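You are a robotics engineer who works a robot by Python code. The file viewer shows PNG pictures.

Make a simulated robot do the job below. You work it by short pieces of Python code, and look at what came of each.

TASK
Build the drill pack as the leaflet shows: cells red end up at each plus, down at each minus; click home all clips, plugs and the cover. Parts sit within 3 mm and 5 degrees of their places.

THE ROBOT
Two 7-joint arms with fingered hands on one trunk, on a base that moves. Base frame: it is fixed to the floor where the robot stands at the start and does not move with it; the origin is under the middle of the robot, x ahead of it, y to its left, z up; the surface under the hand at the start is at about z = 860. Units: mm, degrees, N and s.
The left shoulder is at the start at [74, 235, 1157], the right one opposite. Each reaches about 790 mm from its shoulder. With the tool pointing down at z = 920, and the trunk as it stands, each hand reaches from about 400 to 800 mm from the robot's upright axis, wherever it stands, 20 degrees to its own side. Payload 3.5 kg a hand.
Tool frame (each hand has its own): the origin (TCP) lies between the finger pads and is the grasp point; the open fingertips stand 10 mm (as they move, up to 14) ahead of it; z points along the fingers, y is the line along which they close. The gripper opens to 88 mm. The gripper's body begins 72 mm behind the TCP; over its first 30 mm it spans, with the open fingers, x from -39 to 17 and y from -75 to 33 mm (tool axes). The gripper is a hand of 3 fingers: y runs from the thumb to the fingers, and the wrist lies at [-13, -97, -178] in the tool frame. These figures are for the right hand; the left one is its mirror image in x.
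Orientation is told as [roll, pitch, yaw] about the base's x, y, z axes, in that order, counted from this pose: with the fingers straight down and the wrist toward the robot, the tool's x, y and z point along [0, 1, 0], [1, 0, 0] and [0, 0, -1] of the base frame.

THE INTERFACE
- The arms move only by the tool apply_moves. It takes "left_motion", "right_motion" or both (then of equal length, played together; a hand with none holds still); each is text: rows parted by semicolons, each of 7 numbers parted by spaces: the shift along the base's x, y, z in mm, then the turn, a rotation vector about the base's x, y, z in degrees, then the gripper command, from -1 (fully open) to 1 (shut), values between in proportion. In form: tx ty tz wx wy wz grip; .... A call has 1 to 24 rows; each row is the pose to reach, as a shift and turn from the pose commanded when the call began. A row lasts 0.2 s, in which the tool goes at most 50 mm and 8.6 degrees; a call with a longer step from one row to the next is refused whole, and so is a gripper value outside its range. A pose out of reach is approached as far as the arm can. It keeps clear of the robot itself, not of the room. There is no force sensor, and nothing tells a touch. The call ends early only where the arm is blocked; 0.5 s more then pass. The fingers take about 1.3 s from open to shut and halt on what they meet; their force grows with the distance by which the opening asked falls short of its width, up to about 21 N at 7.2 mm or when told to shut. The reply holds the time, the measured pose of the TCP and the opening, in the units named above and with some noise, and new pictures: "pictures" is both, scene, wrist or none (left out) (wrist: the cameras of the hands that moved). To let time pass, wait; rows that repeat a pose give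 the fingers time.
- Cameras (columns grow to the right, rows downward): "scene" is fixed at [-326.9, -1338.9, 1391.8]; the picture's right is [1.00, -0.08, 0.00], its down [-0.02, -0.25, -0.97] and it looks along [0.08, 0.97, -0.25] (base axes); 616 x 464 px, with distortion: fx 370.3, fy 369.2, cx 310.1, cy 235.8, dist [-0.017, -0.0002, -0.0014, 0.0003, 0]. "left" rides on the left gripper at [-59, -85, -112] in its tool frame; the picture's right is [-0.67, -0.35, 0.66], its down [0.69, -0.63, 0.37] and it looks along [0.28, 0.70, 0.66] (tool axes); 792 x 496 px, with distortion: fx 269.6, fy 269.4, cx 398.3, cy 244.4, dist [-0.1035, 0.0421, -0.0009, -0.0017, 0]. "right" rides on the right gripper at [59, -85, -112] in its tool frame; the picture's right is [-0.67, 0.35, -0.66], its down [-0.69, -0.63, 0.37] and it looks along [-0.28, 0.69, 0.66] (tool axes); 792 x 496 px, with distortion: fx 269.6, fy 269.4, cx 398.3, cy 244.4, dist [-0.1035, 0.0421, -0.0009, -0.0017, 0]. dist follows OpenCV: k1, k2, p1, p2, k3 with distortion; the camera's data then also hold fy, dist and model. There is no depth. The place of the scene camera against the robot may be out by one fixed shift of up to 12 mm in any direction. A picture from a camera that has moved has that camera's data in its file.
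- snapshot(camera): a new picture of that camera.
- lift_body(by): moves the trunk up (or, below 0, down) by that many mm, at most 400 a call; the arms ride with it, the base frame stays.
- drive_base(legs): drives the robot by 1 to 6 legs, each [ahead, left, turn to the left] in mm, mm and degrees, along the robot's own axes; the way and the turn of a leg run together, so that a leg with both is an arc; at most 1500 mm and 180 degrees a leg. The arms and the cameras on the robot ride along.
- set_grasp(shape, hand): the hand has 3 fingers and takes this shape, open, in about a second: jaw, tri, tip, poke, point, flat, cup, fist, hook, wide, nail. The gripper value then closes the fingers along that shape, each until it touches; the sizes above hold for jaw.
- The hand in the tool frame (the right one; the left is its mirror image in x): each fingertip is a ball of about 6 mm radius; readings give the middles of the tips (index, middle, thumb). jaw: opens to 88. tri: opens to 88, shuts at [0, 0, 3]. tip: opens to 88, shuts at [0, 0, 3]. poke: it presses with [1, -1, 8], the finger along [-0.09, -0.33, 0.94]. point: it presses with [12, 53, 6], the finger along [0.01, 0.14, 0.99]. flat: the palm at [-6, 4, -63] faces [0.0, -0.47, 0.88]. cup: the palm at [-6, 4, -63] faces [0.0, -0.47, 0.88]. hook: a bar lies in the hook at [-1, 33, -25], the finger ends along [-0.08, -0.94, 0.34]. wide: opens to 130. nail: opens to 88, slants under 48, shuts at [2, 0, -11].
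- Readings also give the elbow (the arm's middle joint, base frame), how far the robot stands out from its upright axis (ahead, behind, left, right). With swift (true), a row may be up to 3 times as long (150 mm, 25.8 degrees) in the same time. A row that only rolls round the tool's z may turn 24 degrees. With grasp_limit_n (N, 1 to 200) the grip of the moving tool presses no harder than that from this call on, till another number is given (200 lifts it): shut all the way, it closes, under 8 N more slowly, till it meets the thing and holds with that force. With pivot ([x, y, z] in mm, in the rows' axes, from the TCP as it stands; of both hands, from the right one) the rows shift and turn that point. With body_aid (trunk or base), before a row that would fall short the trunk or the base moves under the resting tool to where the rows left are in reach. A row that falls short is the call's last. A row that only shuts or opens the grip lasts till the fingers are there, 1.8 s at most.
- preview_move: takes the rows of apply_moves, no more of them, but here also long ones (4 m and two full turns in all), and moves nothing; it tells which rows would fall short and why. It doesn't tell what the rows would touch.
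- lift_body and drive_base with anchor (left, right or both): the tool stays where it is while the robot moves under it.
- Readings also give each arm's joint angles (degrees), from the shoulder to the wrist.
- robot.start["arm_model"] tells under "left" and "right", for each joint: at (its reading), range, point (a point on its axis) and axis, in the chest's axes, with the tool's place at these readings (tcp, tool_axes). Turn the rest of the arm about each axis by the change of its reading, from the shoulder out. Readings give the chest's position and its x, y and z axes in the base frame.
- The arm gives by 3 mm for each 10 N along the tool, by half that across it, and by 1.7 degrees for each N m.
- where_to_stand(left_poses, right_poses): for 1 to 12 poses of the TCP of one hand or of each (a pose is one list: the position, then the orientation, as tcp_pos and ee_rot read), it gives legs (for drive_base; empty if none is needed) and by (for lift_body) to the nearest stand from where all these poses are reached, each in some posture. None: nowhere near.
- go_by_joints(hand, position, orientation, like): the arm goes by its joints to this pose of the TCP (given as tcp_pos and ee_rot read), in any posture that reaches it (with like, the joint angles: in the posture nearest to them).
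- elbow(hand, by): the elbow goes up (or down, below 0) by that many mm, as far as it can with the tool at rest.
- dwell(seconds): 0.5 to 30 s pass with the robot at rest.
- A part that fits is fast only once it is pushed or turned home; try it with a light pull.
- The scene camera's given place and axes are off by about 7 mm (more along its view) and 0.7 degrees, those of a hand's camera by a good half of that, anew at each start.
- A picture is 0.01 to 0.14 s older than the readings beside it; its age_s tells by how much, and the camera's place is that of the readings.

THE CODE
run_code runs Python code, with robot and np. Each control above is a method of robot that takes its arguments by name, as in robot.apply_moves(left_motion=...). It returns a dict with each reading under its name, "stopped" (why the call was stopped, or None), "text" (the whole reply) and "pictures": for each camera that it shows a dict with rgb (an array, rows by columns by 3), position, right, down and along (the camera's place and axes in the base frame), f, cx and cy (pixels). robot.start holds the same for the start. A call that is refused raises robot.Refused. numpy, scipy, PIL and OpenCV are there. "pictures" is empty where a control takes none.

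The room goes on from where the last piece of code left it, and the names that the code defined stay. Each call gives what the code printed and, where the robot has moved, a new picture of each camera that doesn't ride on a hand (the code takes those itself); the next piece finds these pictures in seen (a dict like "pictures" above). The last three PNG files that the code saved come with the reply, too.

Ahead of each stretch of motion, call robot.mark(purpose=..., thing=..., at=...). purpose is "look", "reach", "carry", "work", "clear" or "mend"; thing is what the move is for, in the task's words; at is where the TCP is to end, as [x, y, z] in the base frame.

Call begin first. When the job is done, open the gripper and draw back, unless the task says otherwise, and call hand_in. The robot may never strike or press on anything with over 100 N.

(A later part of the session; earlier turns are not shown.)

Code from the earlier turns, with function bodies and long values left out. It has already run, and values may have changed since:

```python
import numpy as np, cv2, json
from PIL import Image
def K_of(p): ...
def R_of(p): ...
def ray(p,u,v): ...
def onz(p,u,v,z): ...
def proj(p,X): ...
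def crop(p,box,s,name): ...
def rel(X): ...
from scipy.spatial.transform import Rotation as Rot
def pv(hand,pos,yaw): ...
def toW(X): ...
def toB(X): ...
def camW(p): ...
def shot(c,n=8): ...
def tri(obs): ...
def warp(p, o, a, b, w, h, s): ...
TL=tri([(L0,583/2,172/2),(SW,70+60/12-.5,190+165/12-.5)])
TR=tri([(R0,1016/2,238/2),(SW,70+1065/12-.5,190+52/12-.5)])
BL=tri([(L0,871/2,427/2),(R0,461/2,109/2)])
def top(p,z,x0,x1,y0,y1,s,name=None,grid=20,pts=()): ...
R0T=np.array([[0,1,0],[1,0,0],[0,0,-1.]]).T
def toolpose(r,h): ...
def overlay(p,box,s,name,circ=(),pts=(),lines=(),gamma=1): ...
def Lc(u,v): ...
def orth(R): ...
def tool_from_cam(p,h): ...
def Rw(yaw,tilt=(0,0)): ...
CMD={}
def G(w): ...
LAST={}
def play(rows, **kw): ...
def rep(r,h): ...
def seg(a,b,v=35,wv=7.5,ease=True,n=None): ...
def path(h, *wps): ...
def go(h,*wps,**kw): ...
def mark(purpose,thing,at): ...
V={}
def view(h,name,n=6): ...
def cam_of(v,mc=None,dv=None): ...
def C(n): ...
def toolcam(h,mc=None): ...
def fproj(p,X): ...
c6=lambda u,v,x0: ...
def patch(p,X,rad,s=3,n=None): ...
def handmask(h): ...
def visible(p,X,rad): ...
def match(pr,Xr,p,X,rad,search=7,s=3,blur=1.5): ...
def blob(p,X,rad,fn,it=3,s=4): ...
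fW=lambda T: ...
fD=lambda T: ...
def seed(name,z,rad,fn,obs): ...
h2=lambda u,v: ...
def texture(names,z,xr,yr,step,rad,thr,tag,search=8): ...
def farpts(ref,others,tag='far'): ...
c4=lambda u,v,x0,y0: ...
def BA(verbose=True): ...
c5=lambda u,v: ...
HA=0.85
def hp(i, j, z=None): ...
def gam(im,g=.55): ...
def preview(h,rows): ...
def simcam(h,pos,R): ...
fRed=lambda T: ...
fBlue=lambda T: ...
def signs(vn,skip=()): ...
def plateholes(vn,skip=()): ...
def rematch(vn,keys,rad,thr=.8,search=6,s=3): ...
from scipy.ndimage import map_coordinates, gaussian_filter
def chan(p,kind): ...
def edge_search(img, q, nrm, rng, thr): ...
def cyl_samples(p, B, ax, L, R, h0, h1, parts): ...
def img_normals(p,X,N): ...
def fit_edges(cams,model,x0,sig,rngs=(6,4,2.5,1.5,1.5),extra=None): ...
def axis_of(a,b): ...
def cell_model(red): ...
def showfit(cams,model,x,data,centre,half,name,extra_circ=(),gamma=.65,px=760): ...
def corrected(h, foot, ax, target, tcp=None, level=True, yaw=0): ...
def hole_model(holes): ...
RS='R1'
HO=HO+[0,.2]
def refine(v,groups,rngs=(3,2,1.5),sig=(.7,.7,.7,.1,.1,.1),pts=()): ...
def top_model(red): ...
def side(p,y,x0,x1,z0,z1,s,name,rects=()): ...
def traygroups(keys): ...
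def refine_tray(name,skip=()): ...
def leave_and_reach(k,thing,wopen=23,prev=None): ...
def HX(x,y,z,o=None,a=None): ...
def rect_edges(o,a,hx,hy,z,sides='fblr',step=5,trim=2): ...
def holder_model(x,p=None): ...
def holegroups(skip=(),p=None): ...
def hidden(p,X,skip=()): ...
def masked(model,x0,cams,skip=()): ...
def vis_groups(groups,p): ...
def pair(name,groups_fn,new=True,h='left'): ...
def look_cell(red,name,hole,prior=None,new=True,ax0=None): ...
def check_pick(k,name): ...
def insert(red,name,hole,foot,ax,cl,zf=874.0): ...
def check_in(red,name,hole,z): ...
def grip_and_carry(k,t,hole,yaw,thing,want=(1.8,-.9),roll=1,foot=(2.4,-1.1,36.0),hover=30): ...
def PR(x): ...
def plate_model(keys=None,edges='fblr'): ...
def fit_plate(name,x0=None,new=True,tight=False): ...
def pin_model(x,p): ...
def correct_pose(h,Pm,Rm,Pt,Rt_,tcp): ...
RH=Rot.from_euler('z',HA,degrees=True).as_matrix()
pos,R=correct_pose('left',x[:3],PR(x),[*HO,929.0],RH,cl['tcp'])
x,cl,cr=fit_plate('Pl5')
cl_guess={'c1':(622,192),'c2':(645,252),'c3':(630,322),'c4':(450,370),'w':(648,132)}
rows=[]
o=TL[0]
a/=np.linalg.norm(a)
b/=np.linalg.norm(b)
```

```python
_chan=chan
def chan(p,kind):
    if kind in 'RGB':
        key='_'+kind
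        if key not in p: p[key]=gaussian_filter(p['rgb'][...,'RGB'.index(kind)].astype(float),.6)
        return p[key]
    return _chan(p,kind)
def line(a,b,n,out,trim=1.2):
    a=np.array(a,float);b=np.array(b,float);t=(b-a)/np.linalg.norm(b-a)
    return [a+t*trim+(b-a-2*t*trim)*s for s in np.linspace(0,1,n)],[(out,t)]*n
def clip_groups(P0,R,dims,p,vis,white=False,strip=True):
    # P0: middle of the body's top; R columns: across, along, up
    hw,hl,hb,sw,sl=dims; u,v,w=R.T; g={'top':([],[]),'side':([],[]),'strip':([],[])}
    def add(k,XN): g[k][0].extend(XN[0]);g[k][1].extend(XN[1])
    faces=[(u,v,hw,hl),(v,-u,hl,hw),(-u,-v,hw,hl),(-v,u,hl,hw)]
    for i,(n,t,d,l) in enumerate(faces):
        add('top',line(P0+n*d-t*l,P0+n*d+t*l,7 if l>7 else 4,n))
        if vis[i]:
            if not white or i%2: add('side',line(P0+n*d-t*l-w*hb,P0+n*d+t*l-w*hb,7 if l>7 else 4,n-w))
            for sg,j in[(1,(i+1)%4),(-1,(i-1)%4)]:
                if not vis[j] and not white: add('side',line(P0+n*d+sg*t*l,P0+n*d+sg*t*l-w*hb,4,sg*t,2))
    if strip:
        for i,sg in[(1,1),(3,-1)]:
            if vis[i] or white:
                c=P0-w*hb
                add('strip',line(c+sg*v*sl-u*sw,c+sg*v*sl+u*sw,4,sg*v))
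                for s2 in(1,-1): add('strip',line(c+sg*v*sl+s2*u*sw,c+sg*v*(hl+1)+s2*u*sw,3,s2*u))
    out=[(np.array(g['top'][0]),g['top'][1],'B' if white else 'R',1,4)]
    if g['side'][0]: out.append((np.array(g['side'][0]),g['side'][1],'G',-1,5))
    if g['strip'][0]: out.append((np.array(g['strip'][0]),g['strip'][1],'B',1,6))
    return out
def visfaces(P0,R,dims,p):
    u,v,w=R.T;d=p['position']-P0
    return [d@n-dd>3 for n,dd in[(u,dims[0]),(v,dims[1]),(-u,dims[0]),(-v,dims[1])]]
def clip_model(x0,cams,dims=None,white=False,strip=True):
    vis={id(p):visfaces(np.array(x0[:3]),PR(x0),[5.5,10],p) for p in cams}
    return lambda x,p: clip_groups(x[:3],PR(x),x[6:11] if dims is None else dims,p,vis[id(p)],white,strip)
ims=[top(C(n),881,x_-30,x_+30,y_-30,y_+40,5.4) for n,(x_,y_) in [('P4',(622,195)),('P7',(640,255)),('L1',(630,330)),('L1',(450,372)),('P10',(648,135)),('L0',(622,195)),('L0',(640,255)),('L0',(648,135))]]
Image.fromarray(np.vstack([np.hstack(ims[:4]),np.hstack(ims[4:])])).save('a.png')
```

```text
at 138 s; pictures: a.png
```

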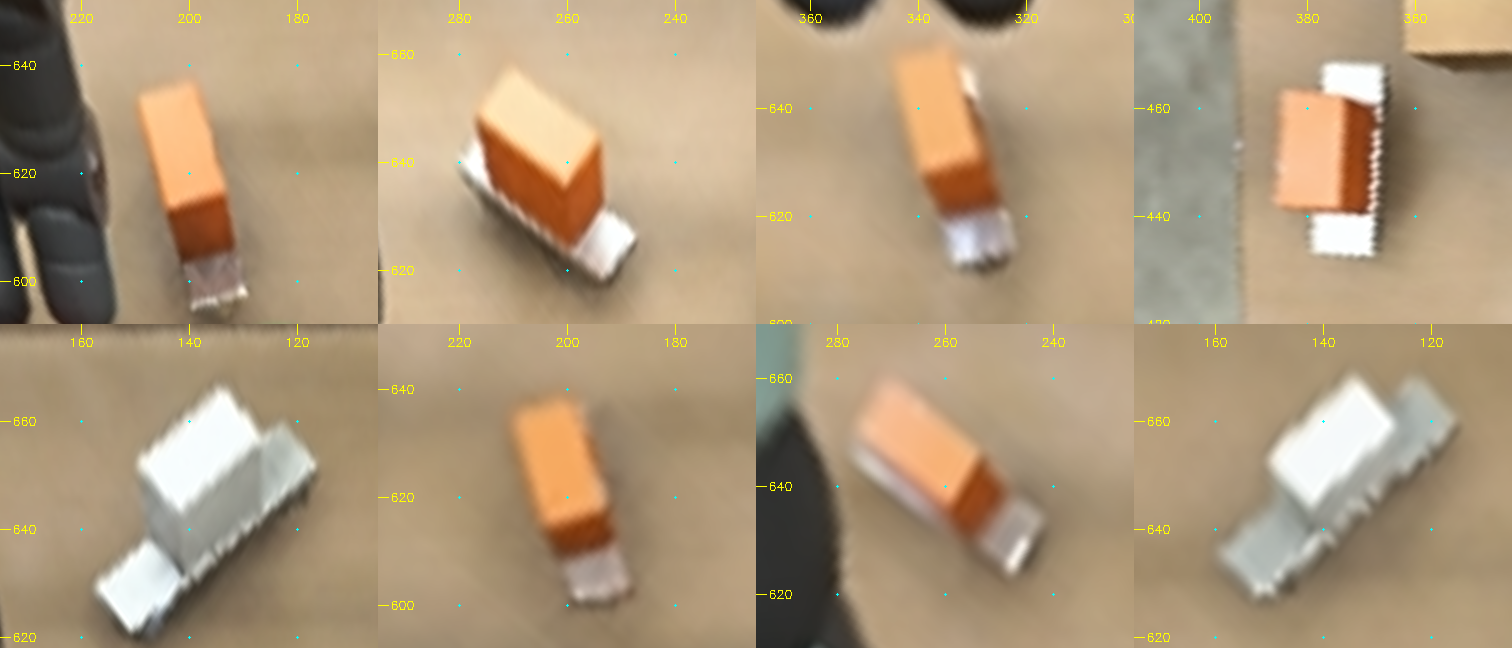

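```python
G0={'c1':([626,201,881,0,0,-75],['P3','P4','P7','P6','L0','L1','L2','P8']),'c2':([646.5,265,881,0,0,-42],['P7','P6','P2','L4','L2','L1','L0']),'c3':([640,336,881,0,0,-73],['L4','L3','L1','H6b','H2']),'c4':([452,379,881,0,0,-92],['P2','P8','L1','L2','L3','L0']),'w':([655,138,881,0,0,46],['P10','P4','P3','P7','L0','L1','L2','Pl1'])}
CLIP={};ims=[]
for k,(g,names) in G0.items():
    cams=[C(n) for n in names];x0=np.r_[g,5.5,10.5,12,5.8,25 if k=='w' else 18]
    m=clip_model(x0,cams,white=k=='w')
    x,sd,n,data=fit_edges(cams,m,x0,np.array([3,3,3,.01,.01,5,1,1,2,1,2]),rngs=(4,3,2,1.5,1.5));CLIP[k]=x;print(k,x,n)
    showfit(cams[:4],m,x,None,x[:3]-[0,0,7],26,'t.png',px=310,gamma=1);ims.append(np.array(Image.open('t.png')))
Image.fromarray(np.vstack(ims)).save('a.png')
import os;os.remove('t.png')
for k in CLIP:
    x=CLIP[k]
    for yw in ([x[5]] if k!='w' else [x[5],x[5]-180]):
        print(k,round(yw),preview('left',path('left',dict(d=[0,0,30],n=1),dict(p=x[:3]+[0,0,40],yaw=yw,n=1),dict(p=x[:3],n=1))))
print(preview('left',path('left',dict(d=[0,0,30],n=1),dict(p=[503,-92,930],yaw=-89,n=1))))
print(preview('left',path('left',dict(d=[0,0,30],n=1),dict(p=[503,-92,930],yaw=91,n=1))))
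```

```text
c1 [628.3 202.2 878.4   0.   -0.  -75.9   5.7  10.9  10.9   5.7  20. ] (380, 342)
c2 [650.1 265.8 878.3   0.   -0.  -40.1   5.7  10.9  10.7   6.   19.5] (347, 318)
c3 [641.8 337.6 878.8   0.    0.  -76.    5.5  11.1  10.9   5.7  20.4] (227, 175)
c4 [452.4 380.7 878.5   0.    0.  -92.    5.9  10.7  10.8   5.9  18.5] (276, 214)
w [657.9 138.4 878.6   0.   -0.   41.6   6.2  11.2  11.6   6.   26. ] (339, 309)
c1 -76 every row is in reach
c2 -40 every row is in reach
c3 -76 left hand would fall short: row 2, 3 (row 2: the arm is stretched; short by 4.0 mm and 1.0 degrees; the last pose is in reach with the trunk moved by -150.0 mm; with body_aid the robot looks for a place from which the rows are in reach)
c4 -92 every row is in reach
w 42 every row is in reach
w -138 left hand would fall short: row 2, 3 (row 2: the arm is stretched; short by 56.0 mm and 32.0 degrees; the last pose is in reach with the trunk moved by -200.0 mm; with body_aid the robot looks for a place from which the rows are in reach)
every row is in reach
left hand would fall short: row 2 (row 2: the arm would meet the robot's body; short by 20.0 mm and 32.0 degrees; no clear posture reaches the last pose from here; it does with the base 100.0 mm ahead and 0.0 to the left; it does with the tool turned by [15.0, 1.0, 0.0] degrees about the base axes; with body_aid the robot looks for a place from which the rows are in reach)
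at 138 s; pictures: scene, a.png
```

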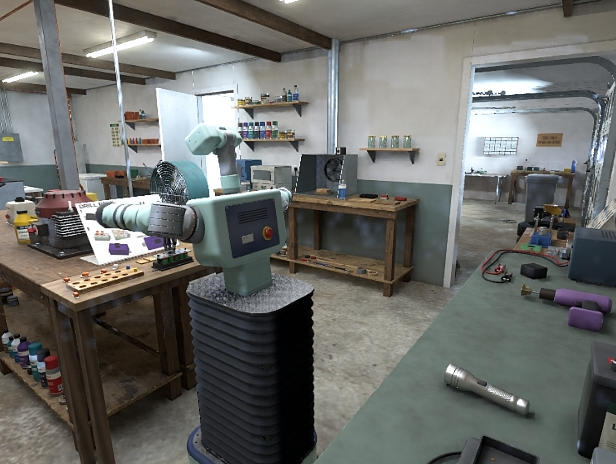

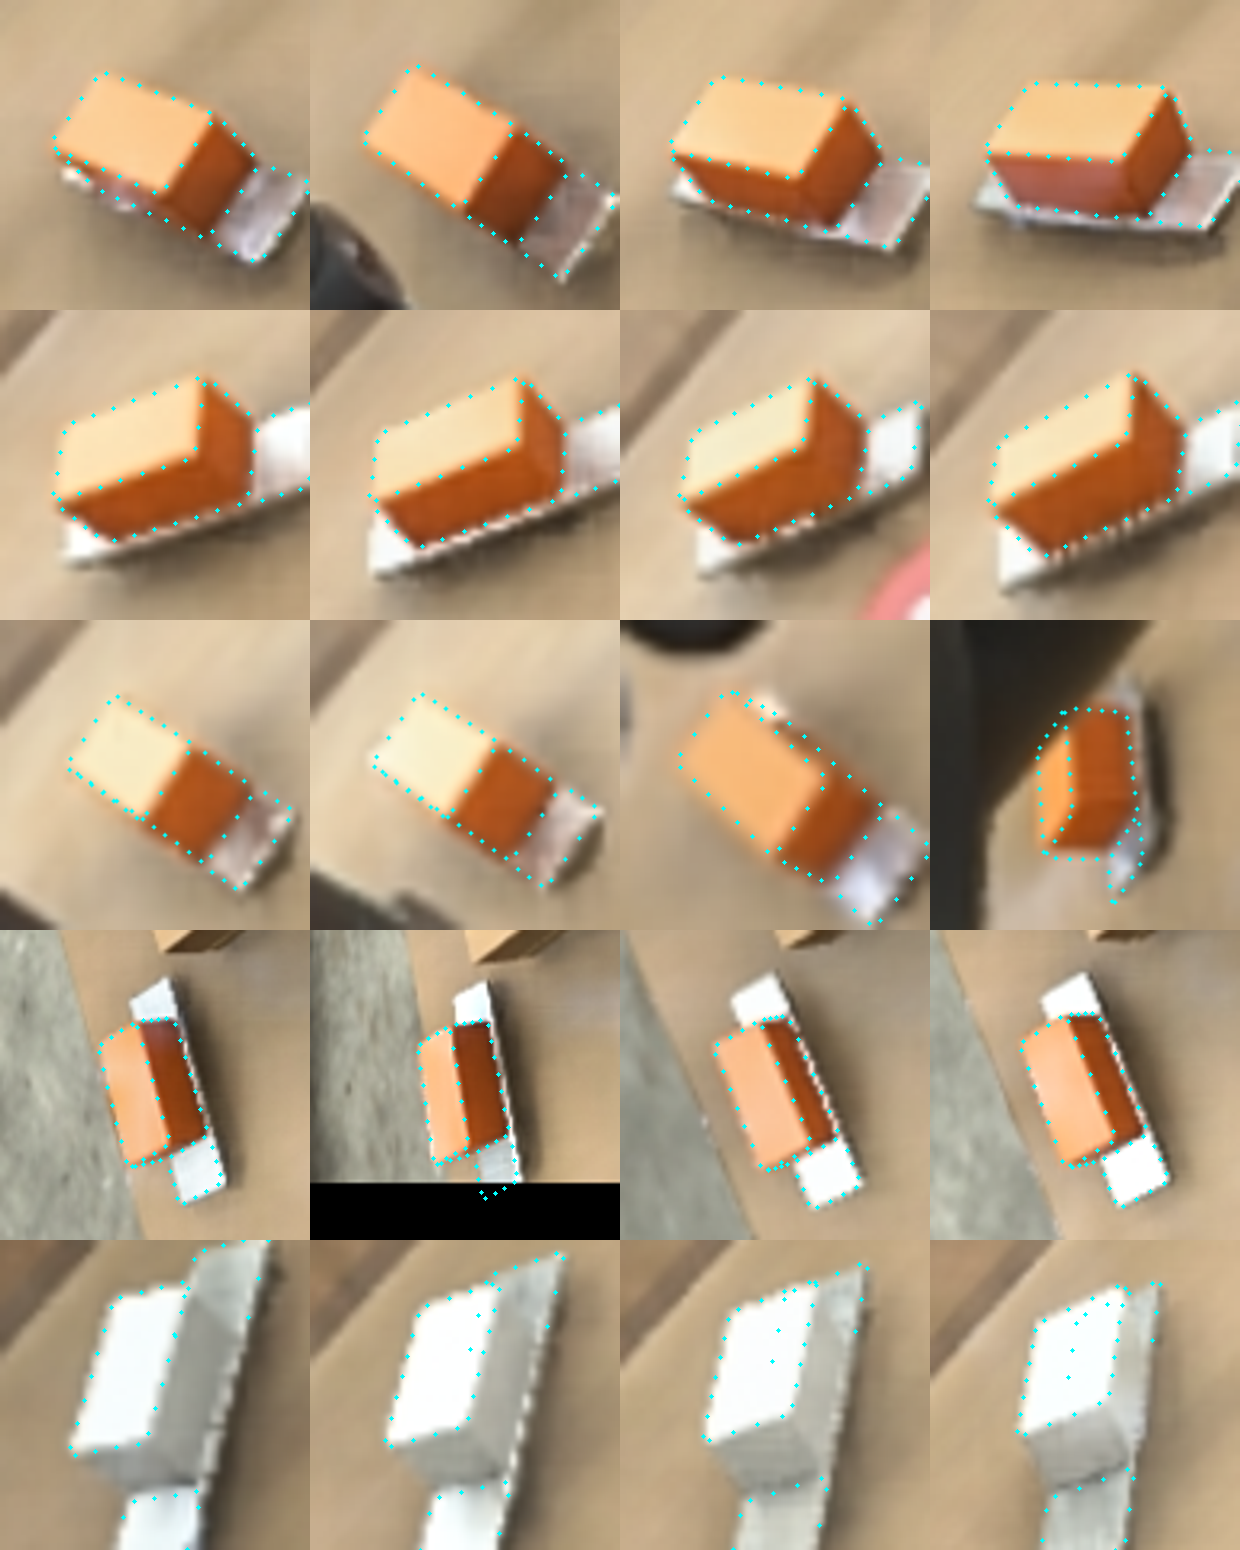

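```python
CD=[5.7,10.9,10.9,5.8,19.]
OFF=np.array([-.7,.8,1.8])
def reach_clip(k,yaw,tin,w,prev,wrel,thing='orange clip',R=None,rise=28,via=None):
    x=CLIP[k];R=Rw(yaw) if R is None else R; tg=x[:3]-R.as_matrix()@R0T@np.array(tin)-OFF; p0=CMD['left']['p']
    if prev:
        mark('clear',prev,p0+[0,0,rise])
        go('left',*([dict(w=wrel,n=1)] if wrel else []),dict(d=[0,0,8],n=1),dict(d=[0,0,rise-8],n=1))
    p0=CMD['left']['p']
    mark('reach',thing,tg)
    dirn=(tg-p0)*[1,1,0];dirn/=np.linalg.norm(dirn)
    rows=path('left',dict(p=p0+20*dirn+[0,0,8],n=1),dict(p=tg-18*dirn+[0,0,50],R=R,w=w,v=45),dict(p=tg-3*dirn+[0,0,33],n=1),dict(p=tg+[0,0,15],n=1),dict(p=tg+[0,0,1],n=2))
    s=preview('left',rows); assert 'every row' in s,s
    play({'left':rows})
def look_pick(k,name,white=False):
    p=view('left',name,4);p['dv']=np.array([-.3,.6,0,0,0,0.]);c=cam_of(p);x0=CLIP[k][:6].copy();d=CD if not white else CD[:4]+[26.]
    m=clip_model(x0,[c],d,white)
    x,sd,n,data=fit_edges([c],m,x0,np.array([1.5,1.5,.3,.01,.01,2]),rngs=(3,2,1.5));t=c['Rt'].T@(x[:3]-c['tcp'])
    print('clip',x,n,'shift',x-x0,'in tool',t,'tcp',c['tcp'],'yaw',Rot.from_matrix(c['Rt']@R0T.T).as_euler('xyz',degrees=True))
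    showfit([c],m,x,data,x[:3]-[0,0,5],34,'b.png',px=800,gamma=.85)
    return x,c,t
reach_clip('c2',-40.1,[1.5,-1.3,-1.3],27,'plate',22)
x,c,t=look_pick('c2','K1')
q=view('right','RK1');crop(q,(0,120,400,400),3,'a.png')
```

```text
t 139.7 left cmd [504.9 -38.2 951. ] meas [504.9 -36.8 954.2] [-1.5 -1.8 -0.6] w 22.3 [[-4.8, 17.2, 2.6], [8.4, 17.1, 4.4], [-0.2, -18.2, 1.6]]
t 143.3 left cmd [650.8 263.  876.2] meas [650.  263.8 878.5] [  0.   -0.2 -40.1] w 26.3 [[-5.2, 18.9, 3.9], [9.2, 19.5, 4.2], [-0.3, -20.9, 1.5]]
clip [648.5 266.8 878.2   0.   -0.  -40. ] (8, 7) shift [-1.6  1.  -0.1 -0.  -0.   0.2] in tool [ 1.2 -3.6 -1.3] tcp [650.5 263.6 876.9] yaw [  0.   -0.3 -40.1]
at 143 s; pictures: scene, b.png, a.png
```

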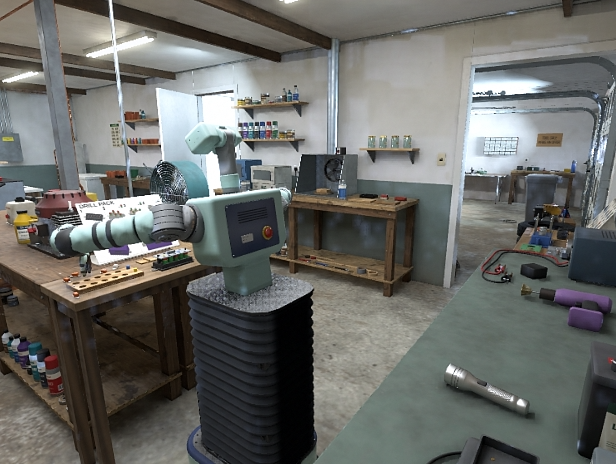

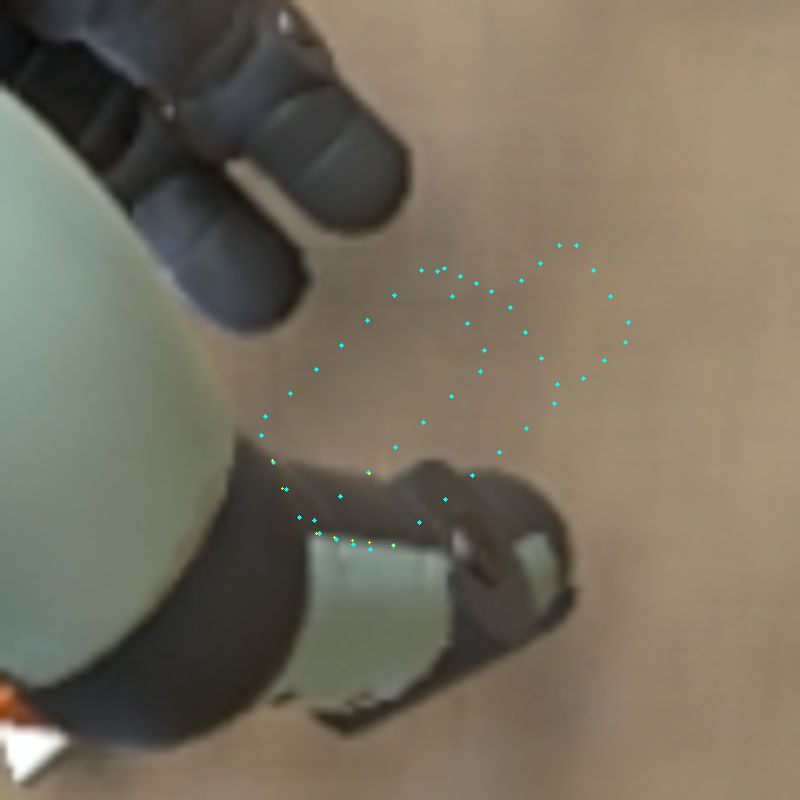

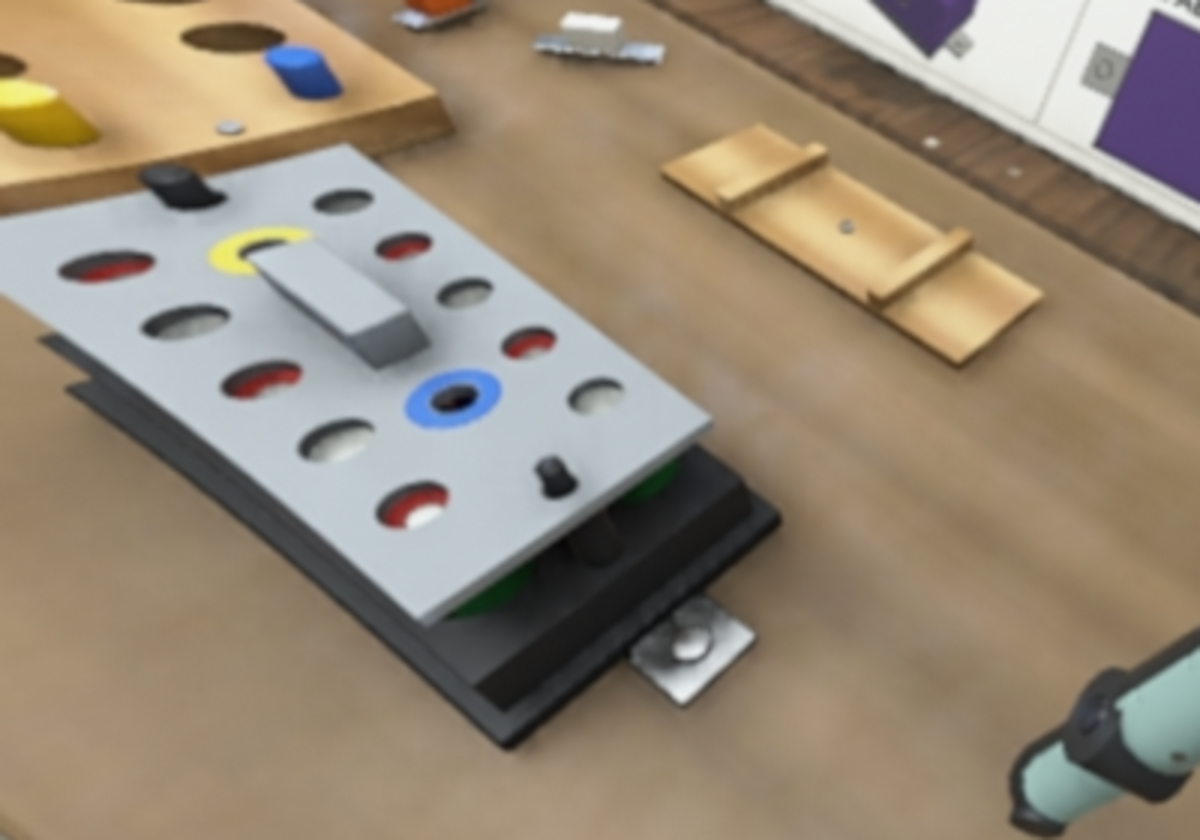

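```python
c=C('K1');crop(c,(0,0,792,496),2,'a.png');crop(V['RK1'],(0,30,240,170),6,'b.png')
top(c,868,570,720,150,400,6,'c.png',pts=[CLIP[k][:2] for k in CLIP])
```

```text
at 143 s; pictures: a.png, b.png, c.png
```

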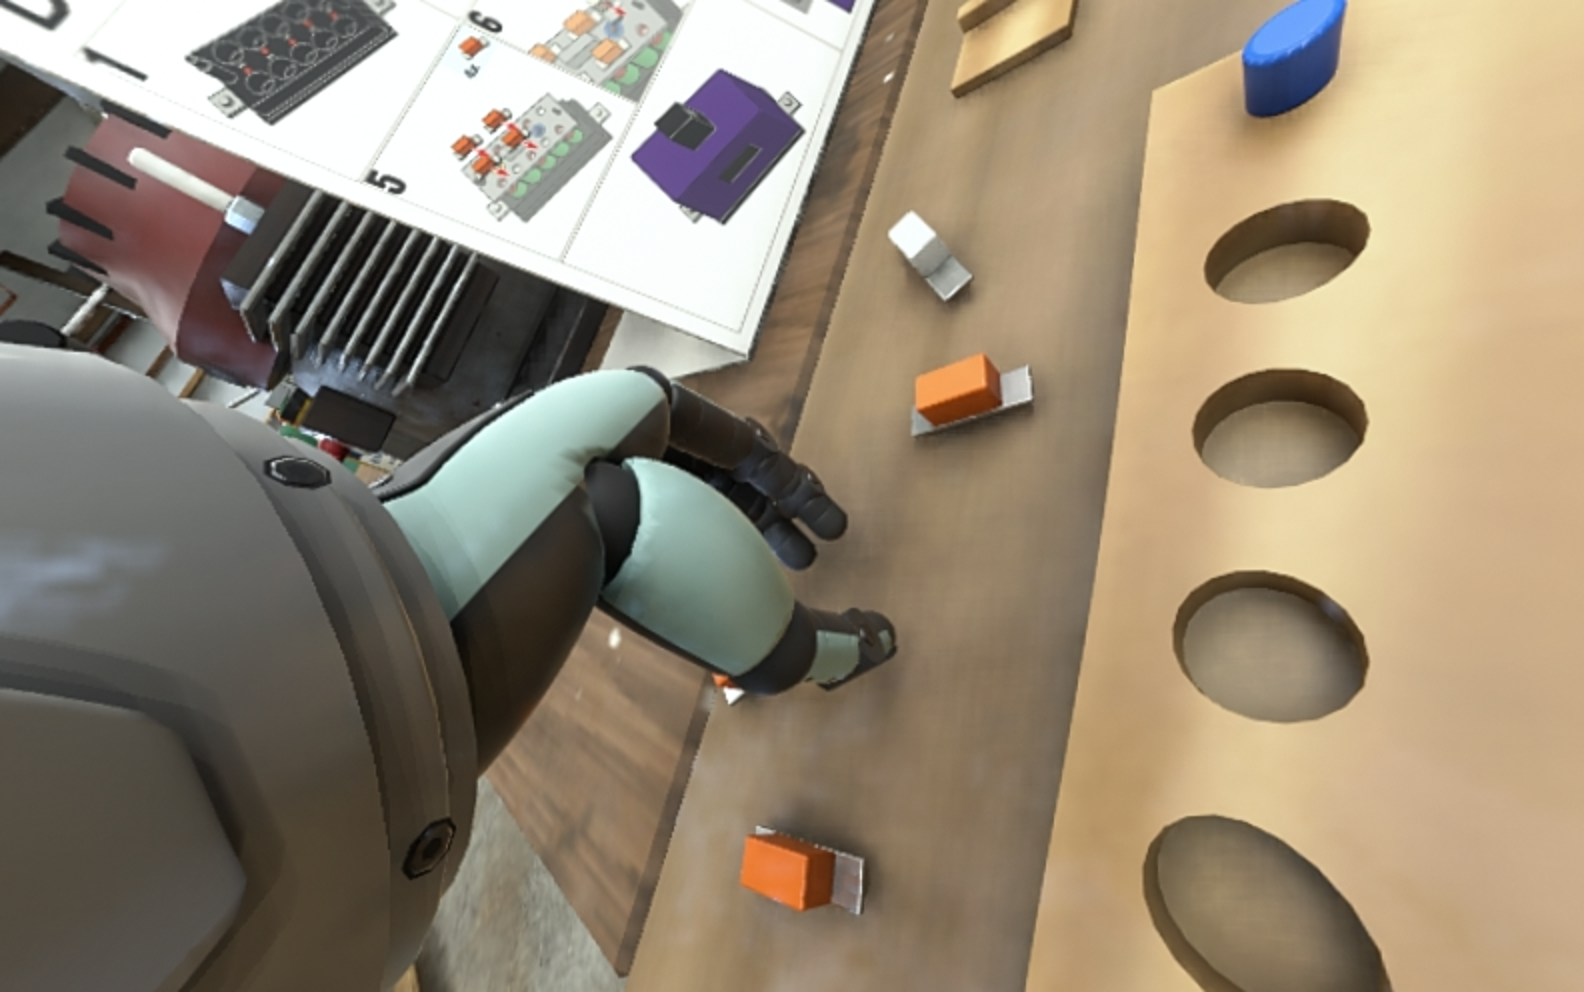

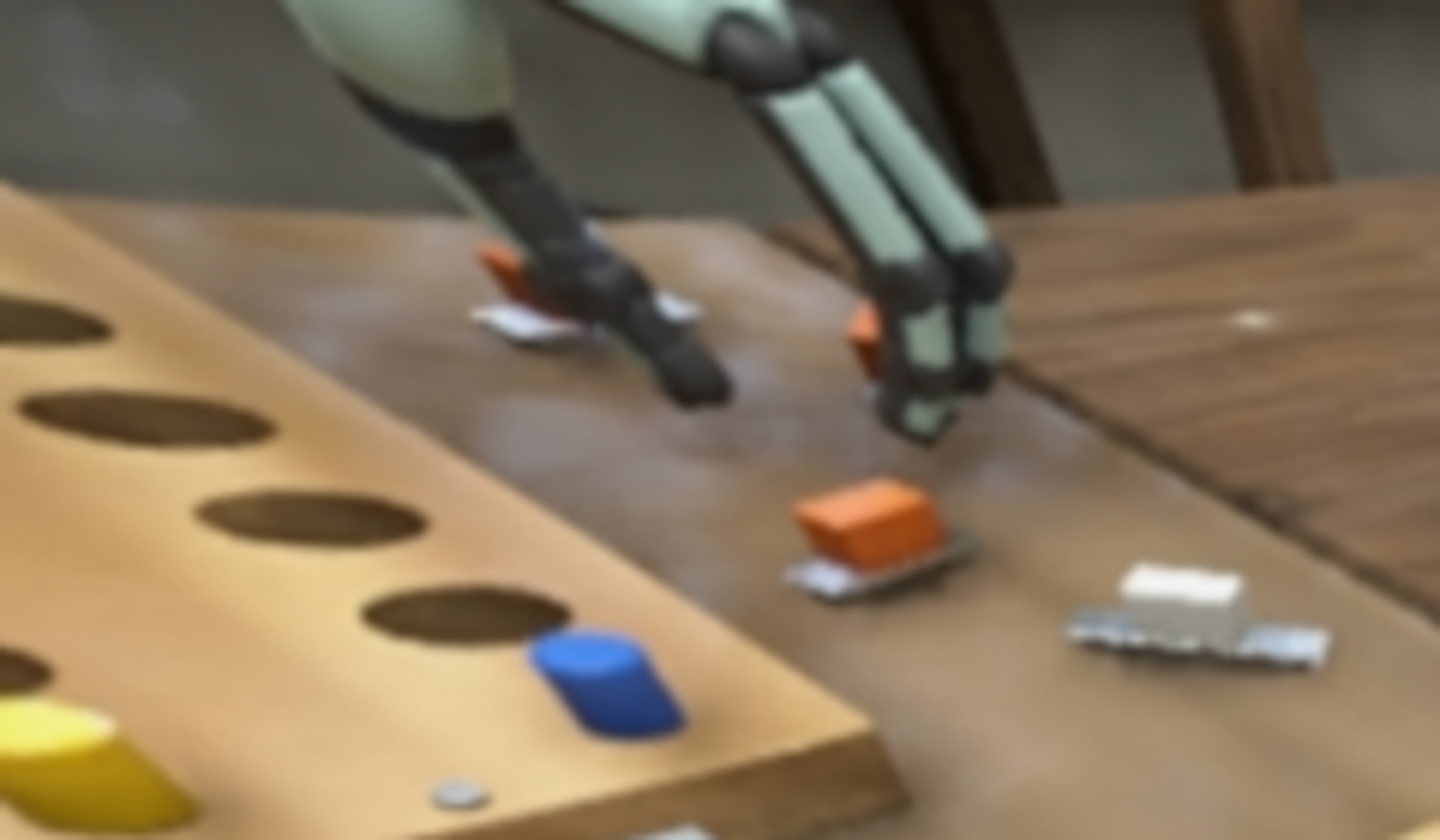

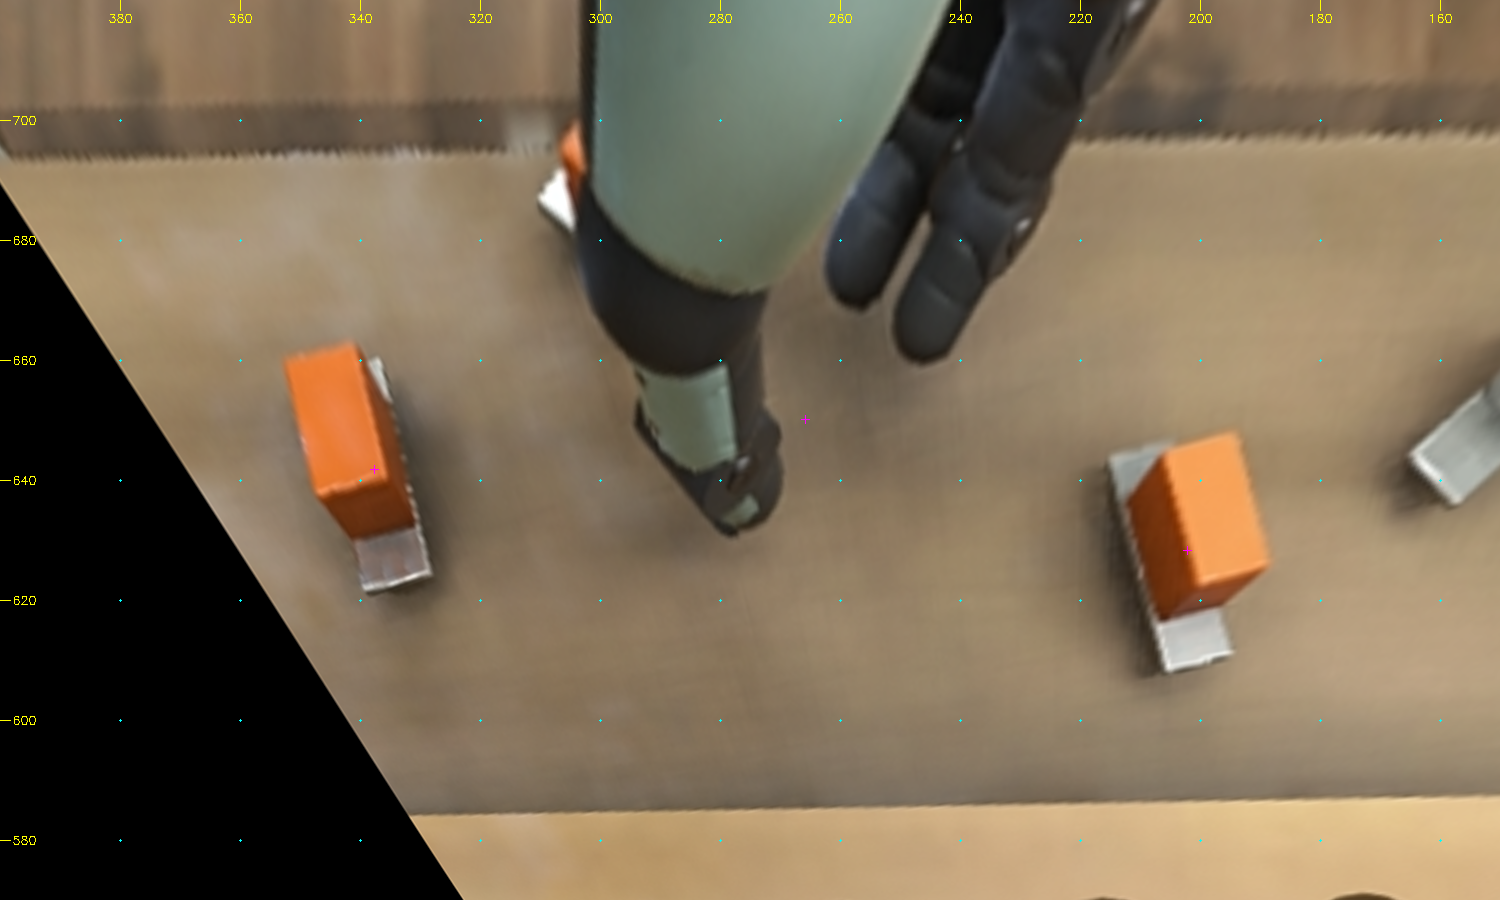

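```python
ims=[]
for n in ['R1','RH4','RH7','RH9','RH10i','RPl1','RPl3','RPl4','RPl5','RK1']:
    im=np.array(Image.fromarray(V[n]['rgb']).crop((60,50,210,140)).resize((750,450),Image.BICUBIC));cv2.putText(im,n,(5,25),0,.9,(255,255,255),2);ims.append(cv2.resize(im,(500,300)))
ims+= [np.zeros_like(ims[0])]*2
Image.fromarray(np.vstack([np.hstack(ims[i:i+3]) for i in(0,3,6,9)])).save('a.png')
print(LAST['r']['text'])
print(V['Pl5']['r']['text'])
```

```text
time_s: 143.3
left_tcp_pos: [-1114.7, 151.9, 878.5]
left_ee_rot: [0.0, -0.2, 98.5]
left_gripper_width: 26.3
left_shape: jaw
left_fingertips: [[-5.2, 18.9, 3.9], [9.2, 19.5, 4.2], [-0.3, -20.9, 1.5]]
left_joint angles: [69.4, 55.0, -61.1, 64.7, 110.5, -55.9, -9.0]
left_elbow: [-962.8, -189.4, 1098.5]
right_tcp_pos: [-720.5, 463.6, 957.6]
right_ee_rot: [30.3, 0.1, 148.6]
right_gripper_width: 87.6
right_shape: jaw
right_fingertips: [[5.4, 48.8, 2.0], [-9.7, 50.0, 3.2], [-0.1, -50.1, 1.2]]
right_joint angles: [63.9, 77.4, -59.7, 99.7, -94.7, 42.5, -158.7]
right_elbow: [-300.5, 442.1, 1144.5]
left joints allow a turn about the tool's z of: [30.0, -130.0]
trunk travel left (down, up): [-225.0, 230.0]
robot x, y, heading: [-452.5, -79.5, 138.8]
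stands out: [700.0, 247.0, 480.0, 560.0]
chest position: [-465.4, -68.1, 1149.3]
chest axes: [[-0.7446, 0.6523, -0.142], [-0.659, -0.7521, 0.0003], [-0.1066, 0.0938, 0.9899]]
time_s: 137.7
left_tcp_pos: [-806.9, 283.0, 926.5]
left_ee_rot: [-1.5, -1.6, 138.2]
left_gripper_width: 7.9
left_shape: jaw
left_fingertips: [[-3.4, 8.3, 3.2], [9.0, 8.4, 2.2], [-0.5, -11.5, 1.7]]
left_joint angles: [93.3, 29.5, -81.5, 101.6, 77.9, -99.0, 127.2]
left_elbow: [-909.5, -30.8, 1147.5]
right_tcp_pos: [-719.3, 462.1, 955.9]
right_ee_rot: [30.3, 0.1, 148.6]
right_gripper_width: 87.6
right_shape: jaw
right_fingertips: [[5.4, 48.8, 2.0], [-9.7, 50.0, 3.2], [-0.1, -50.1, 1.2]]
right_joint angles: [64.2, 77.6, -59.6, 100.0, -94.8, 42.7, -158.5]
right_elbow: [-303.9, 444.2, 1143.1]
left joints allow a turn about the tool's z of: [170.0, -60.0]
trunk travel left (down, up): [-225.0, 230.0]
robot x, y, heading: [-452.5, -79.5, 138.8]
stands out: [626.0, 247.0, 321.0, 562.0]
chest position: [-464.3, -67.3, 1146.4]
chest axes: [[-0.7444, 0.6519, -0.1443], [-0.659, -0.7522, 0.0013], [-0.1077, 0.0961, 0.9895]]
at 143 s; pictures: a.png
```

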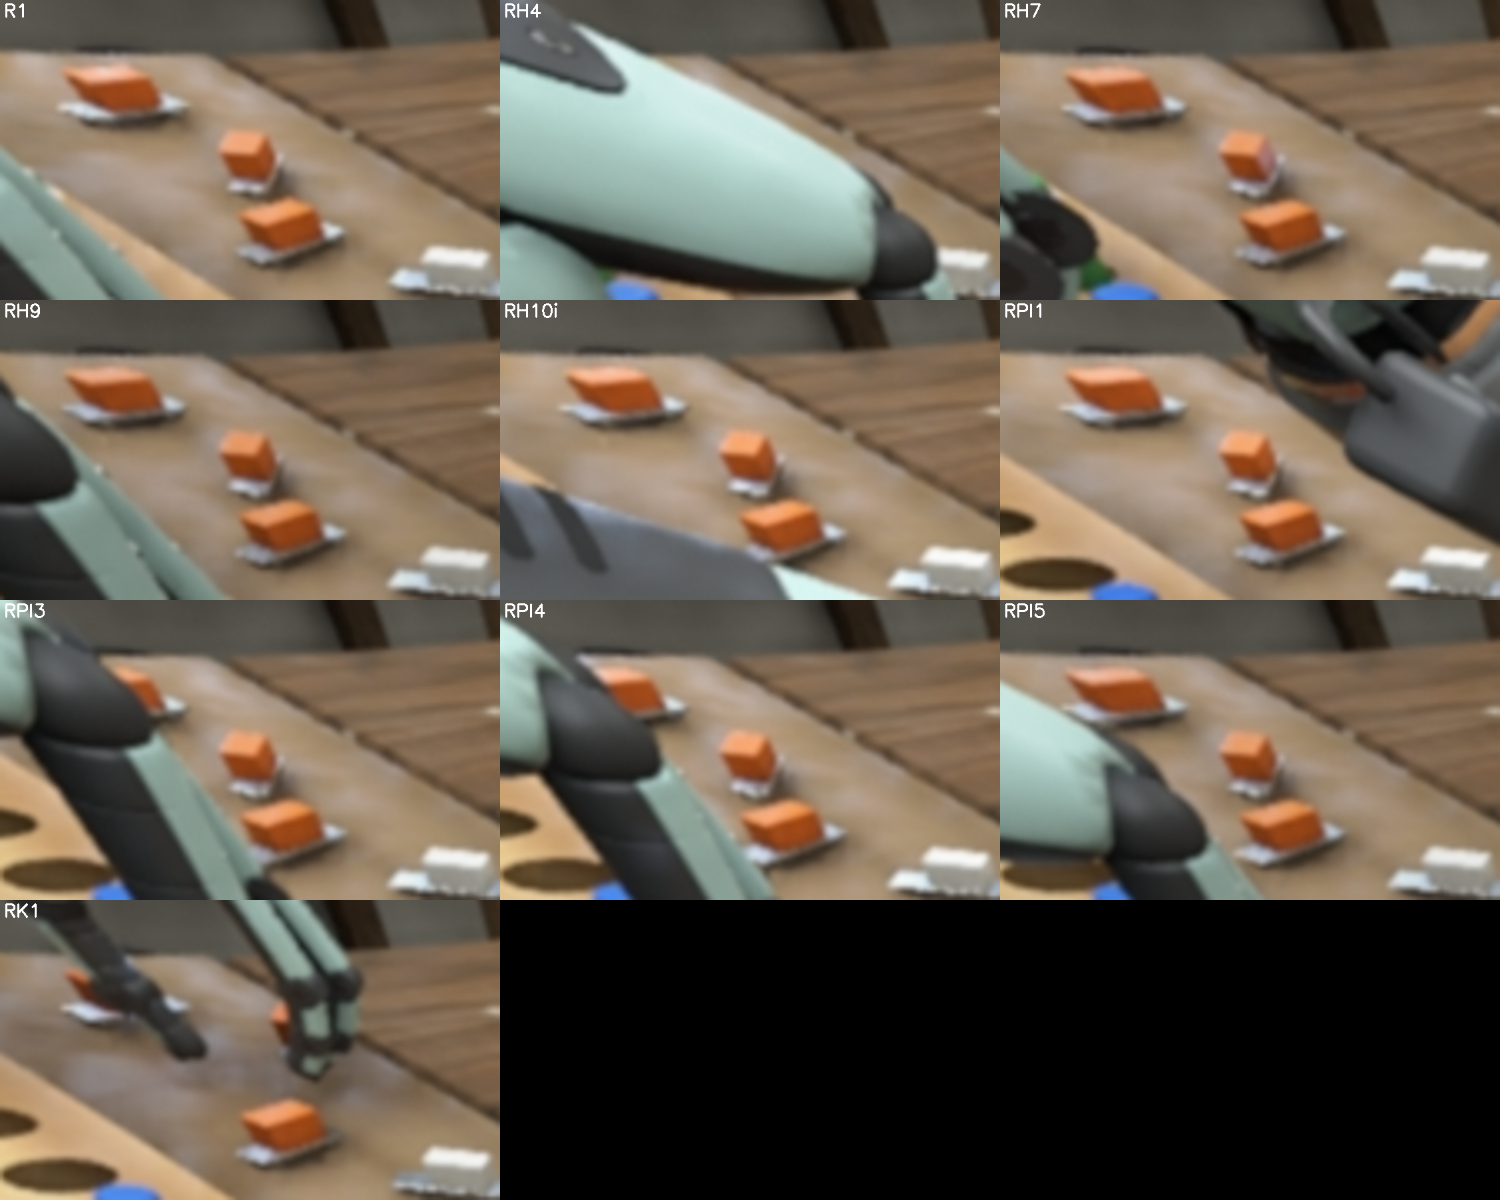

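```python
CLIP['c2'][:2]=[677.9,292.1]
R=Rw(-40.1);tg=CLIP['c2'][:3]-R.as_matrix()@R0T@np.array([1.5,-1.3,-1.3])-OFF
mark('mend','orange clip',tg)
rows=path('left',dict(d=[0,0,14],n=1),dict(d=[5,5,9],n=1),dict(p=tg+[-5,-5,23],n=1),dict(p=tg+[0,0,17],w=30,n=1))
print(preview('left',rows));play({'left':rows})
x,c,t=look_pick('c2','K2')
top(c,878.5,640,720,250,340,9,'a.png',pts=[CLIP['c2'][:2]])
```

```text
every row is in reach
t 144.6 left cmd [678.6 289.3 892.2] meas [677.7 289.1 894.5] [ -0.1  -0.3 -40.1] w 29.3 [[-4.8, 20.8, 2.7], [9.2, 19.5, 4.2], [0.9, -22.4, 2.6]]
clip [678.7 292.4 878.3   0.   -0.  -39.7] (6, 5) shift [ 0.8  0.3  0.  -0.   0.   0.5] in tool [ 2.6 -1.8 15.4] tcp [678.3 289.2 893.7] yaw [  0.   -0.3 -40.2]
at 145 s; pictures: scene, b.png, a.png
```

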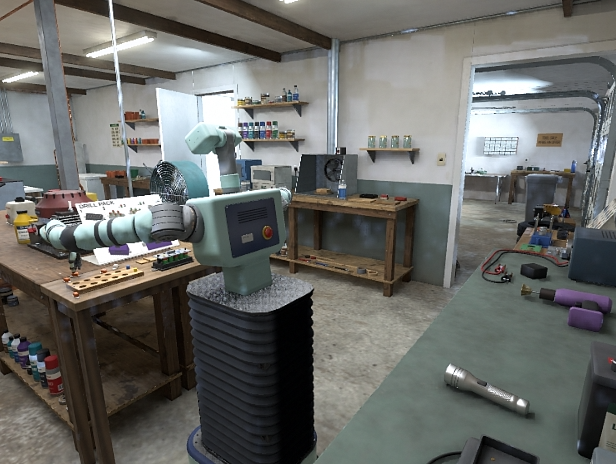

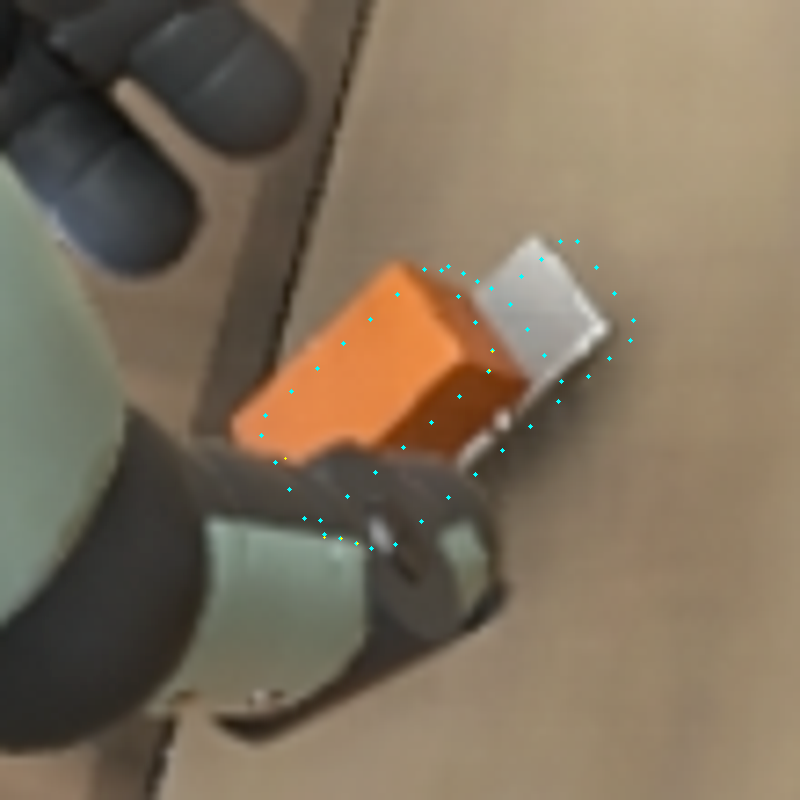

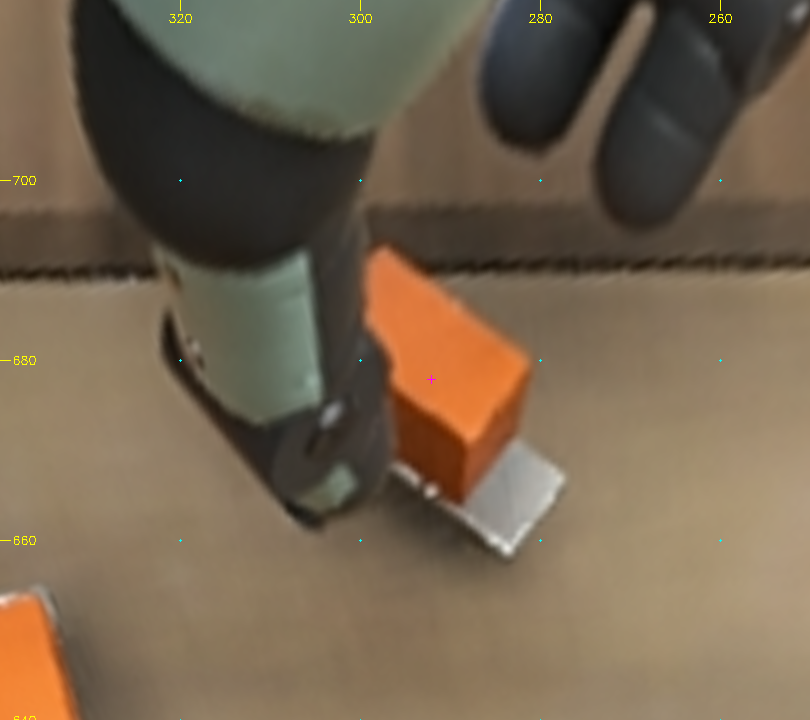

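```python
def look_pick(k,name,white=False,new=True):
    if new: view('left',name,4)
    p=V[name];p['dv']=np.array([-.3,.6,0,0,0,0.]);c=cam_of(p);x0=CLIP[k][:6].copy();d=CD if not white else CD[:4]+[26.]
    m=clip_model(x0,[c],d,white)
    x,sd,n,data=fit_edges([c],m,x0,np.array([1.5,1.5,.3,.01,.01,2]),rngs=(3,2,1.5));t=c['Rt'].T@(x[:3]-c['tcp'])
    print('clip',x,n,'shift',x-x0,'in tool',t,'tcp',c['tcp'],'yaw',Rot.from_matrix(c['Rt']@R0T.T).as_euler('xyz',degrees=True))
    showfit([c],m,x,data,x[:3]-[0,0,5],34,'b.png',px=800,gamma=.85)
    return x,c,t
CLIP['c2'][:2]=[681.65,292.65];CLIP['c2'][5]=-38.6
x,c,t=look_pick('c2','K2',new=False)
assert abs(x[0]-681.65)<1.5 and abs(x[1]-292.65)<1.5
CLIP['c2'][:6]=x
R=Rw(x[5]);want=x[:3]-R.as_matrix()@R0T@np.array([1.5,-1.3,-1.3]);tg=CMD['left']['p']+want-c['tcp']
go('left',dict(p=tg+[0,0,12],R=R,n=1),dict(p=tg,w=26,n=2))
x,c,t=look_pick('c2','K3')
```

```text
clip [682.1 292.7 878.3   0.   -0.  -39.5] (42, 37) shift [ 0.4  0.1 -0.   0.   0.  -0.9] in tool [ 5.1  0.5 15.4] tcp [678.3 289.2 893.7] yaw [  0.   -0.3 -40.2]
t 145.5 left cmd [682.4 290.8 875.5] meas [683.2 290.9 877.3] [ -0.1  -0.3 -39.5] w 26.8 [[-5.1, 19.1, 2.7], [8.9, 19.5, 3.5], [-0.1, -20.6, 2.2]]
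clip [681.4 292.9 878.2   0.   -0.  -39.5] (40, 34) shift [-0.7  0.2 -0.   0.   0.   0. ] in tool [ 0.5 -1.8 -1.8] tcp [682.4 291.4 876.4] yaw [ -0.1  -0.2 -39.7]
at 146 s; pictures: scene, b.png
```

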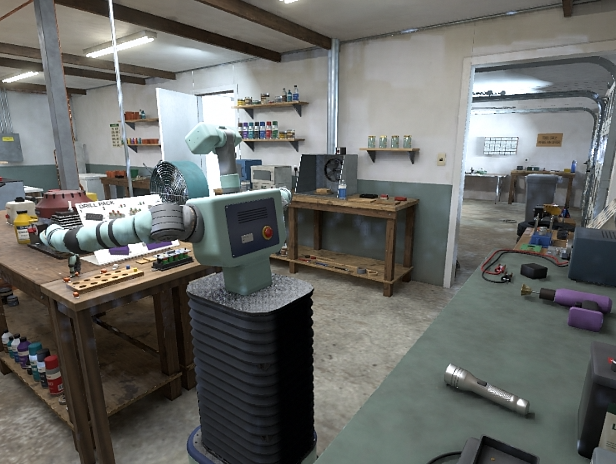

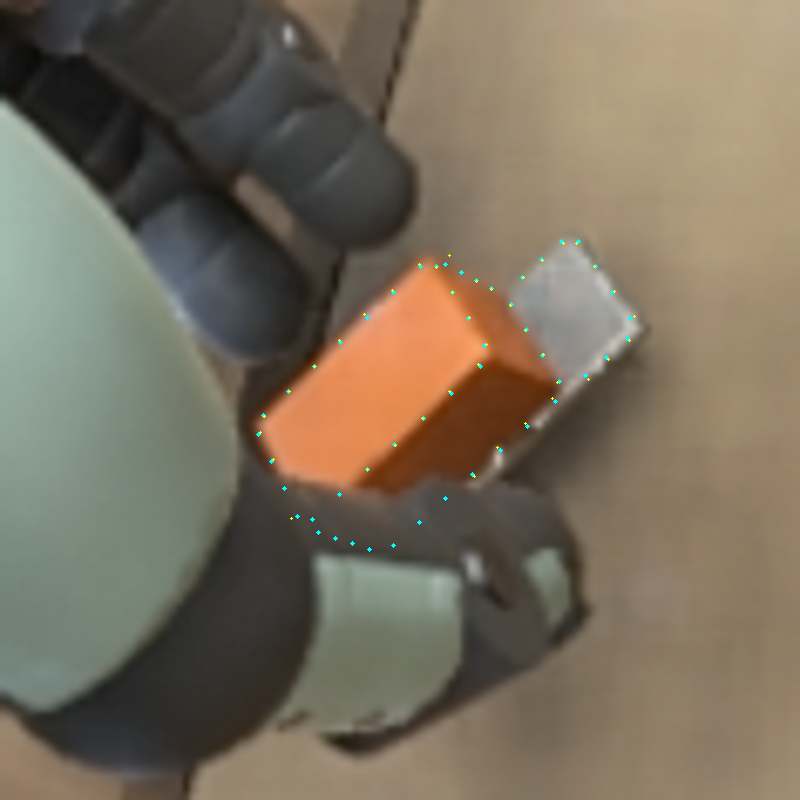

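```python
def close_on(t,c,want,force,wmid,tol=.8):
    d=c['Rt']@(t-np.array(want)); 
    if abs(d[2])<.8: d[2]=0
    if np.linalg.norm(d)>tol: go('left',dict(d=d*.9,w=wmid,n=1),dict(w=0,n=1),grasp_limit_n=force)
    else: go('left',dict(w=0,n=1),grasp_limit_n=force)
def carry_to(P,R,tin,thing,zc=958,down=10):
    tg=np.array(P)-R.as_matrix()@R0T@np.array(tin)-OFF;p0=CMD['left']['p']
    mark('carry',thing,tg-[0,0,down])
    dirn=(tg-p0)*[1,1,0];dirn/=np.linalg.norm(dirn)
    a=p0+20*dirn;a[2]=p0[2]+48;b=tg-25*dirn;b[2]=zc+3;c=tg-3*dirn;c[2]=zc-4
    rows=path('left',dict(d=[0,0,8],n=1),dict(d=[0,0,18],n=1),dict(p=a,n=1),dict(p=b,R=R,v=42),dict(p=c,n=1),dict(p=tg,n=2))
    s=preview('left',rows); assert 'every row' in s,s
    play({'left':rows})
close_on(t,c,[1.7,-1.6,-1.5],15,21)
view('left','K4');c=C('K4');showfit([c],None,None,None,x[:3]-[0,0,5],34,'b.png',px=700,gamma=.85)
assert 7<LAST['r']['left_gripper_width']<14
carry_to(HX(20,39,939),Rw(HA),[1.7,-1.8,-1.5],'orange clip')
view('left','K5');view('right','RK5')
V['RK5']['tool']=V[RS]['tool'];V['RK5']['dv']=V['RH10']['dv'].copy()
showfit([C('K5'),C('RK5')],None,None,None,HX(20,39,928),40,'a.png',px=800,gamma=.9)
```

```text
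t 147.4 left cmd [681.7 290.1 875.5] meas [682.2 289.8 877.1] [ -0.1  -0.3 -39.5] w 6.2 [[-4.6, 8.3, 2.3], [8.4, 7.2, 3.8], [0.4, -12.2, 2.6]]
Traceback (most recent call last):
  File "code58", line 16, in <module>
    assert 7<LAST['r']['left_gripper_width']<14
           ^^^^^^^^^^^^^^^^^^^^^^^^^^^^^^^^^^^^
AssertionError
at 147 s; pictures: scene, b.png
```

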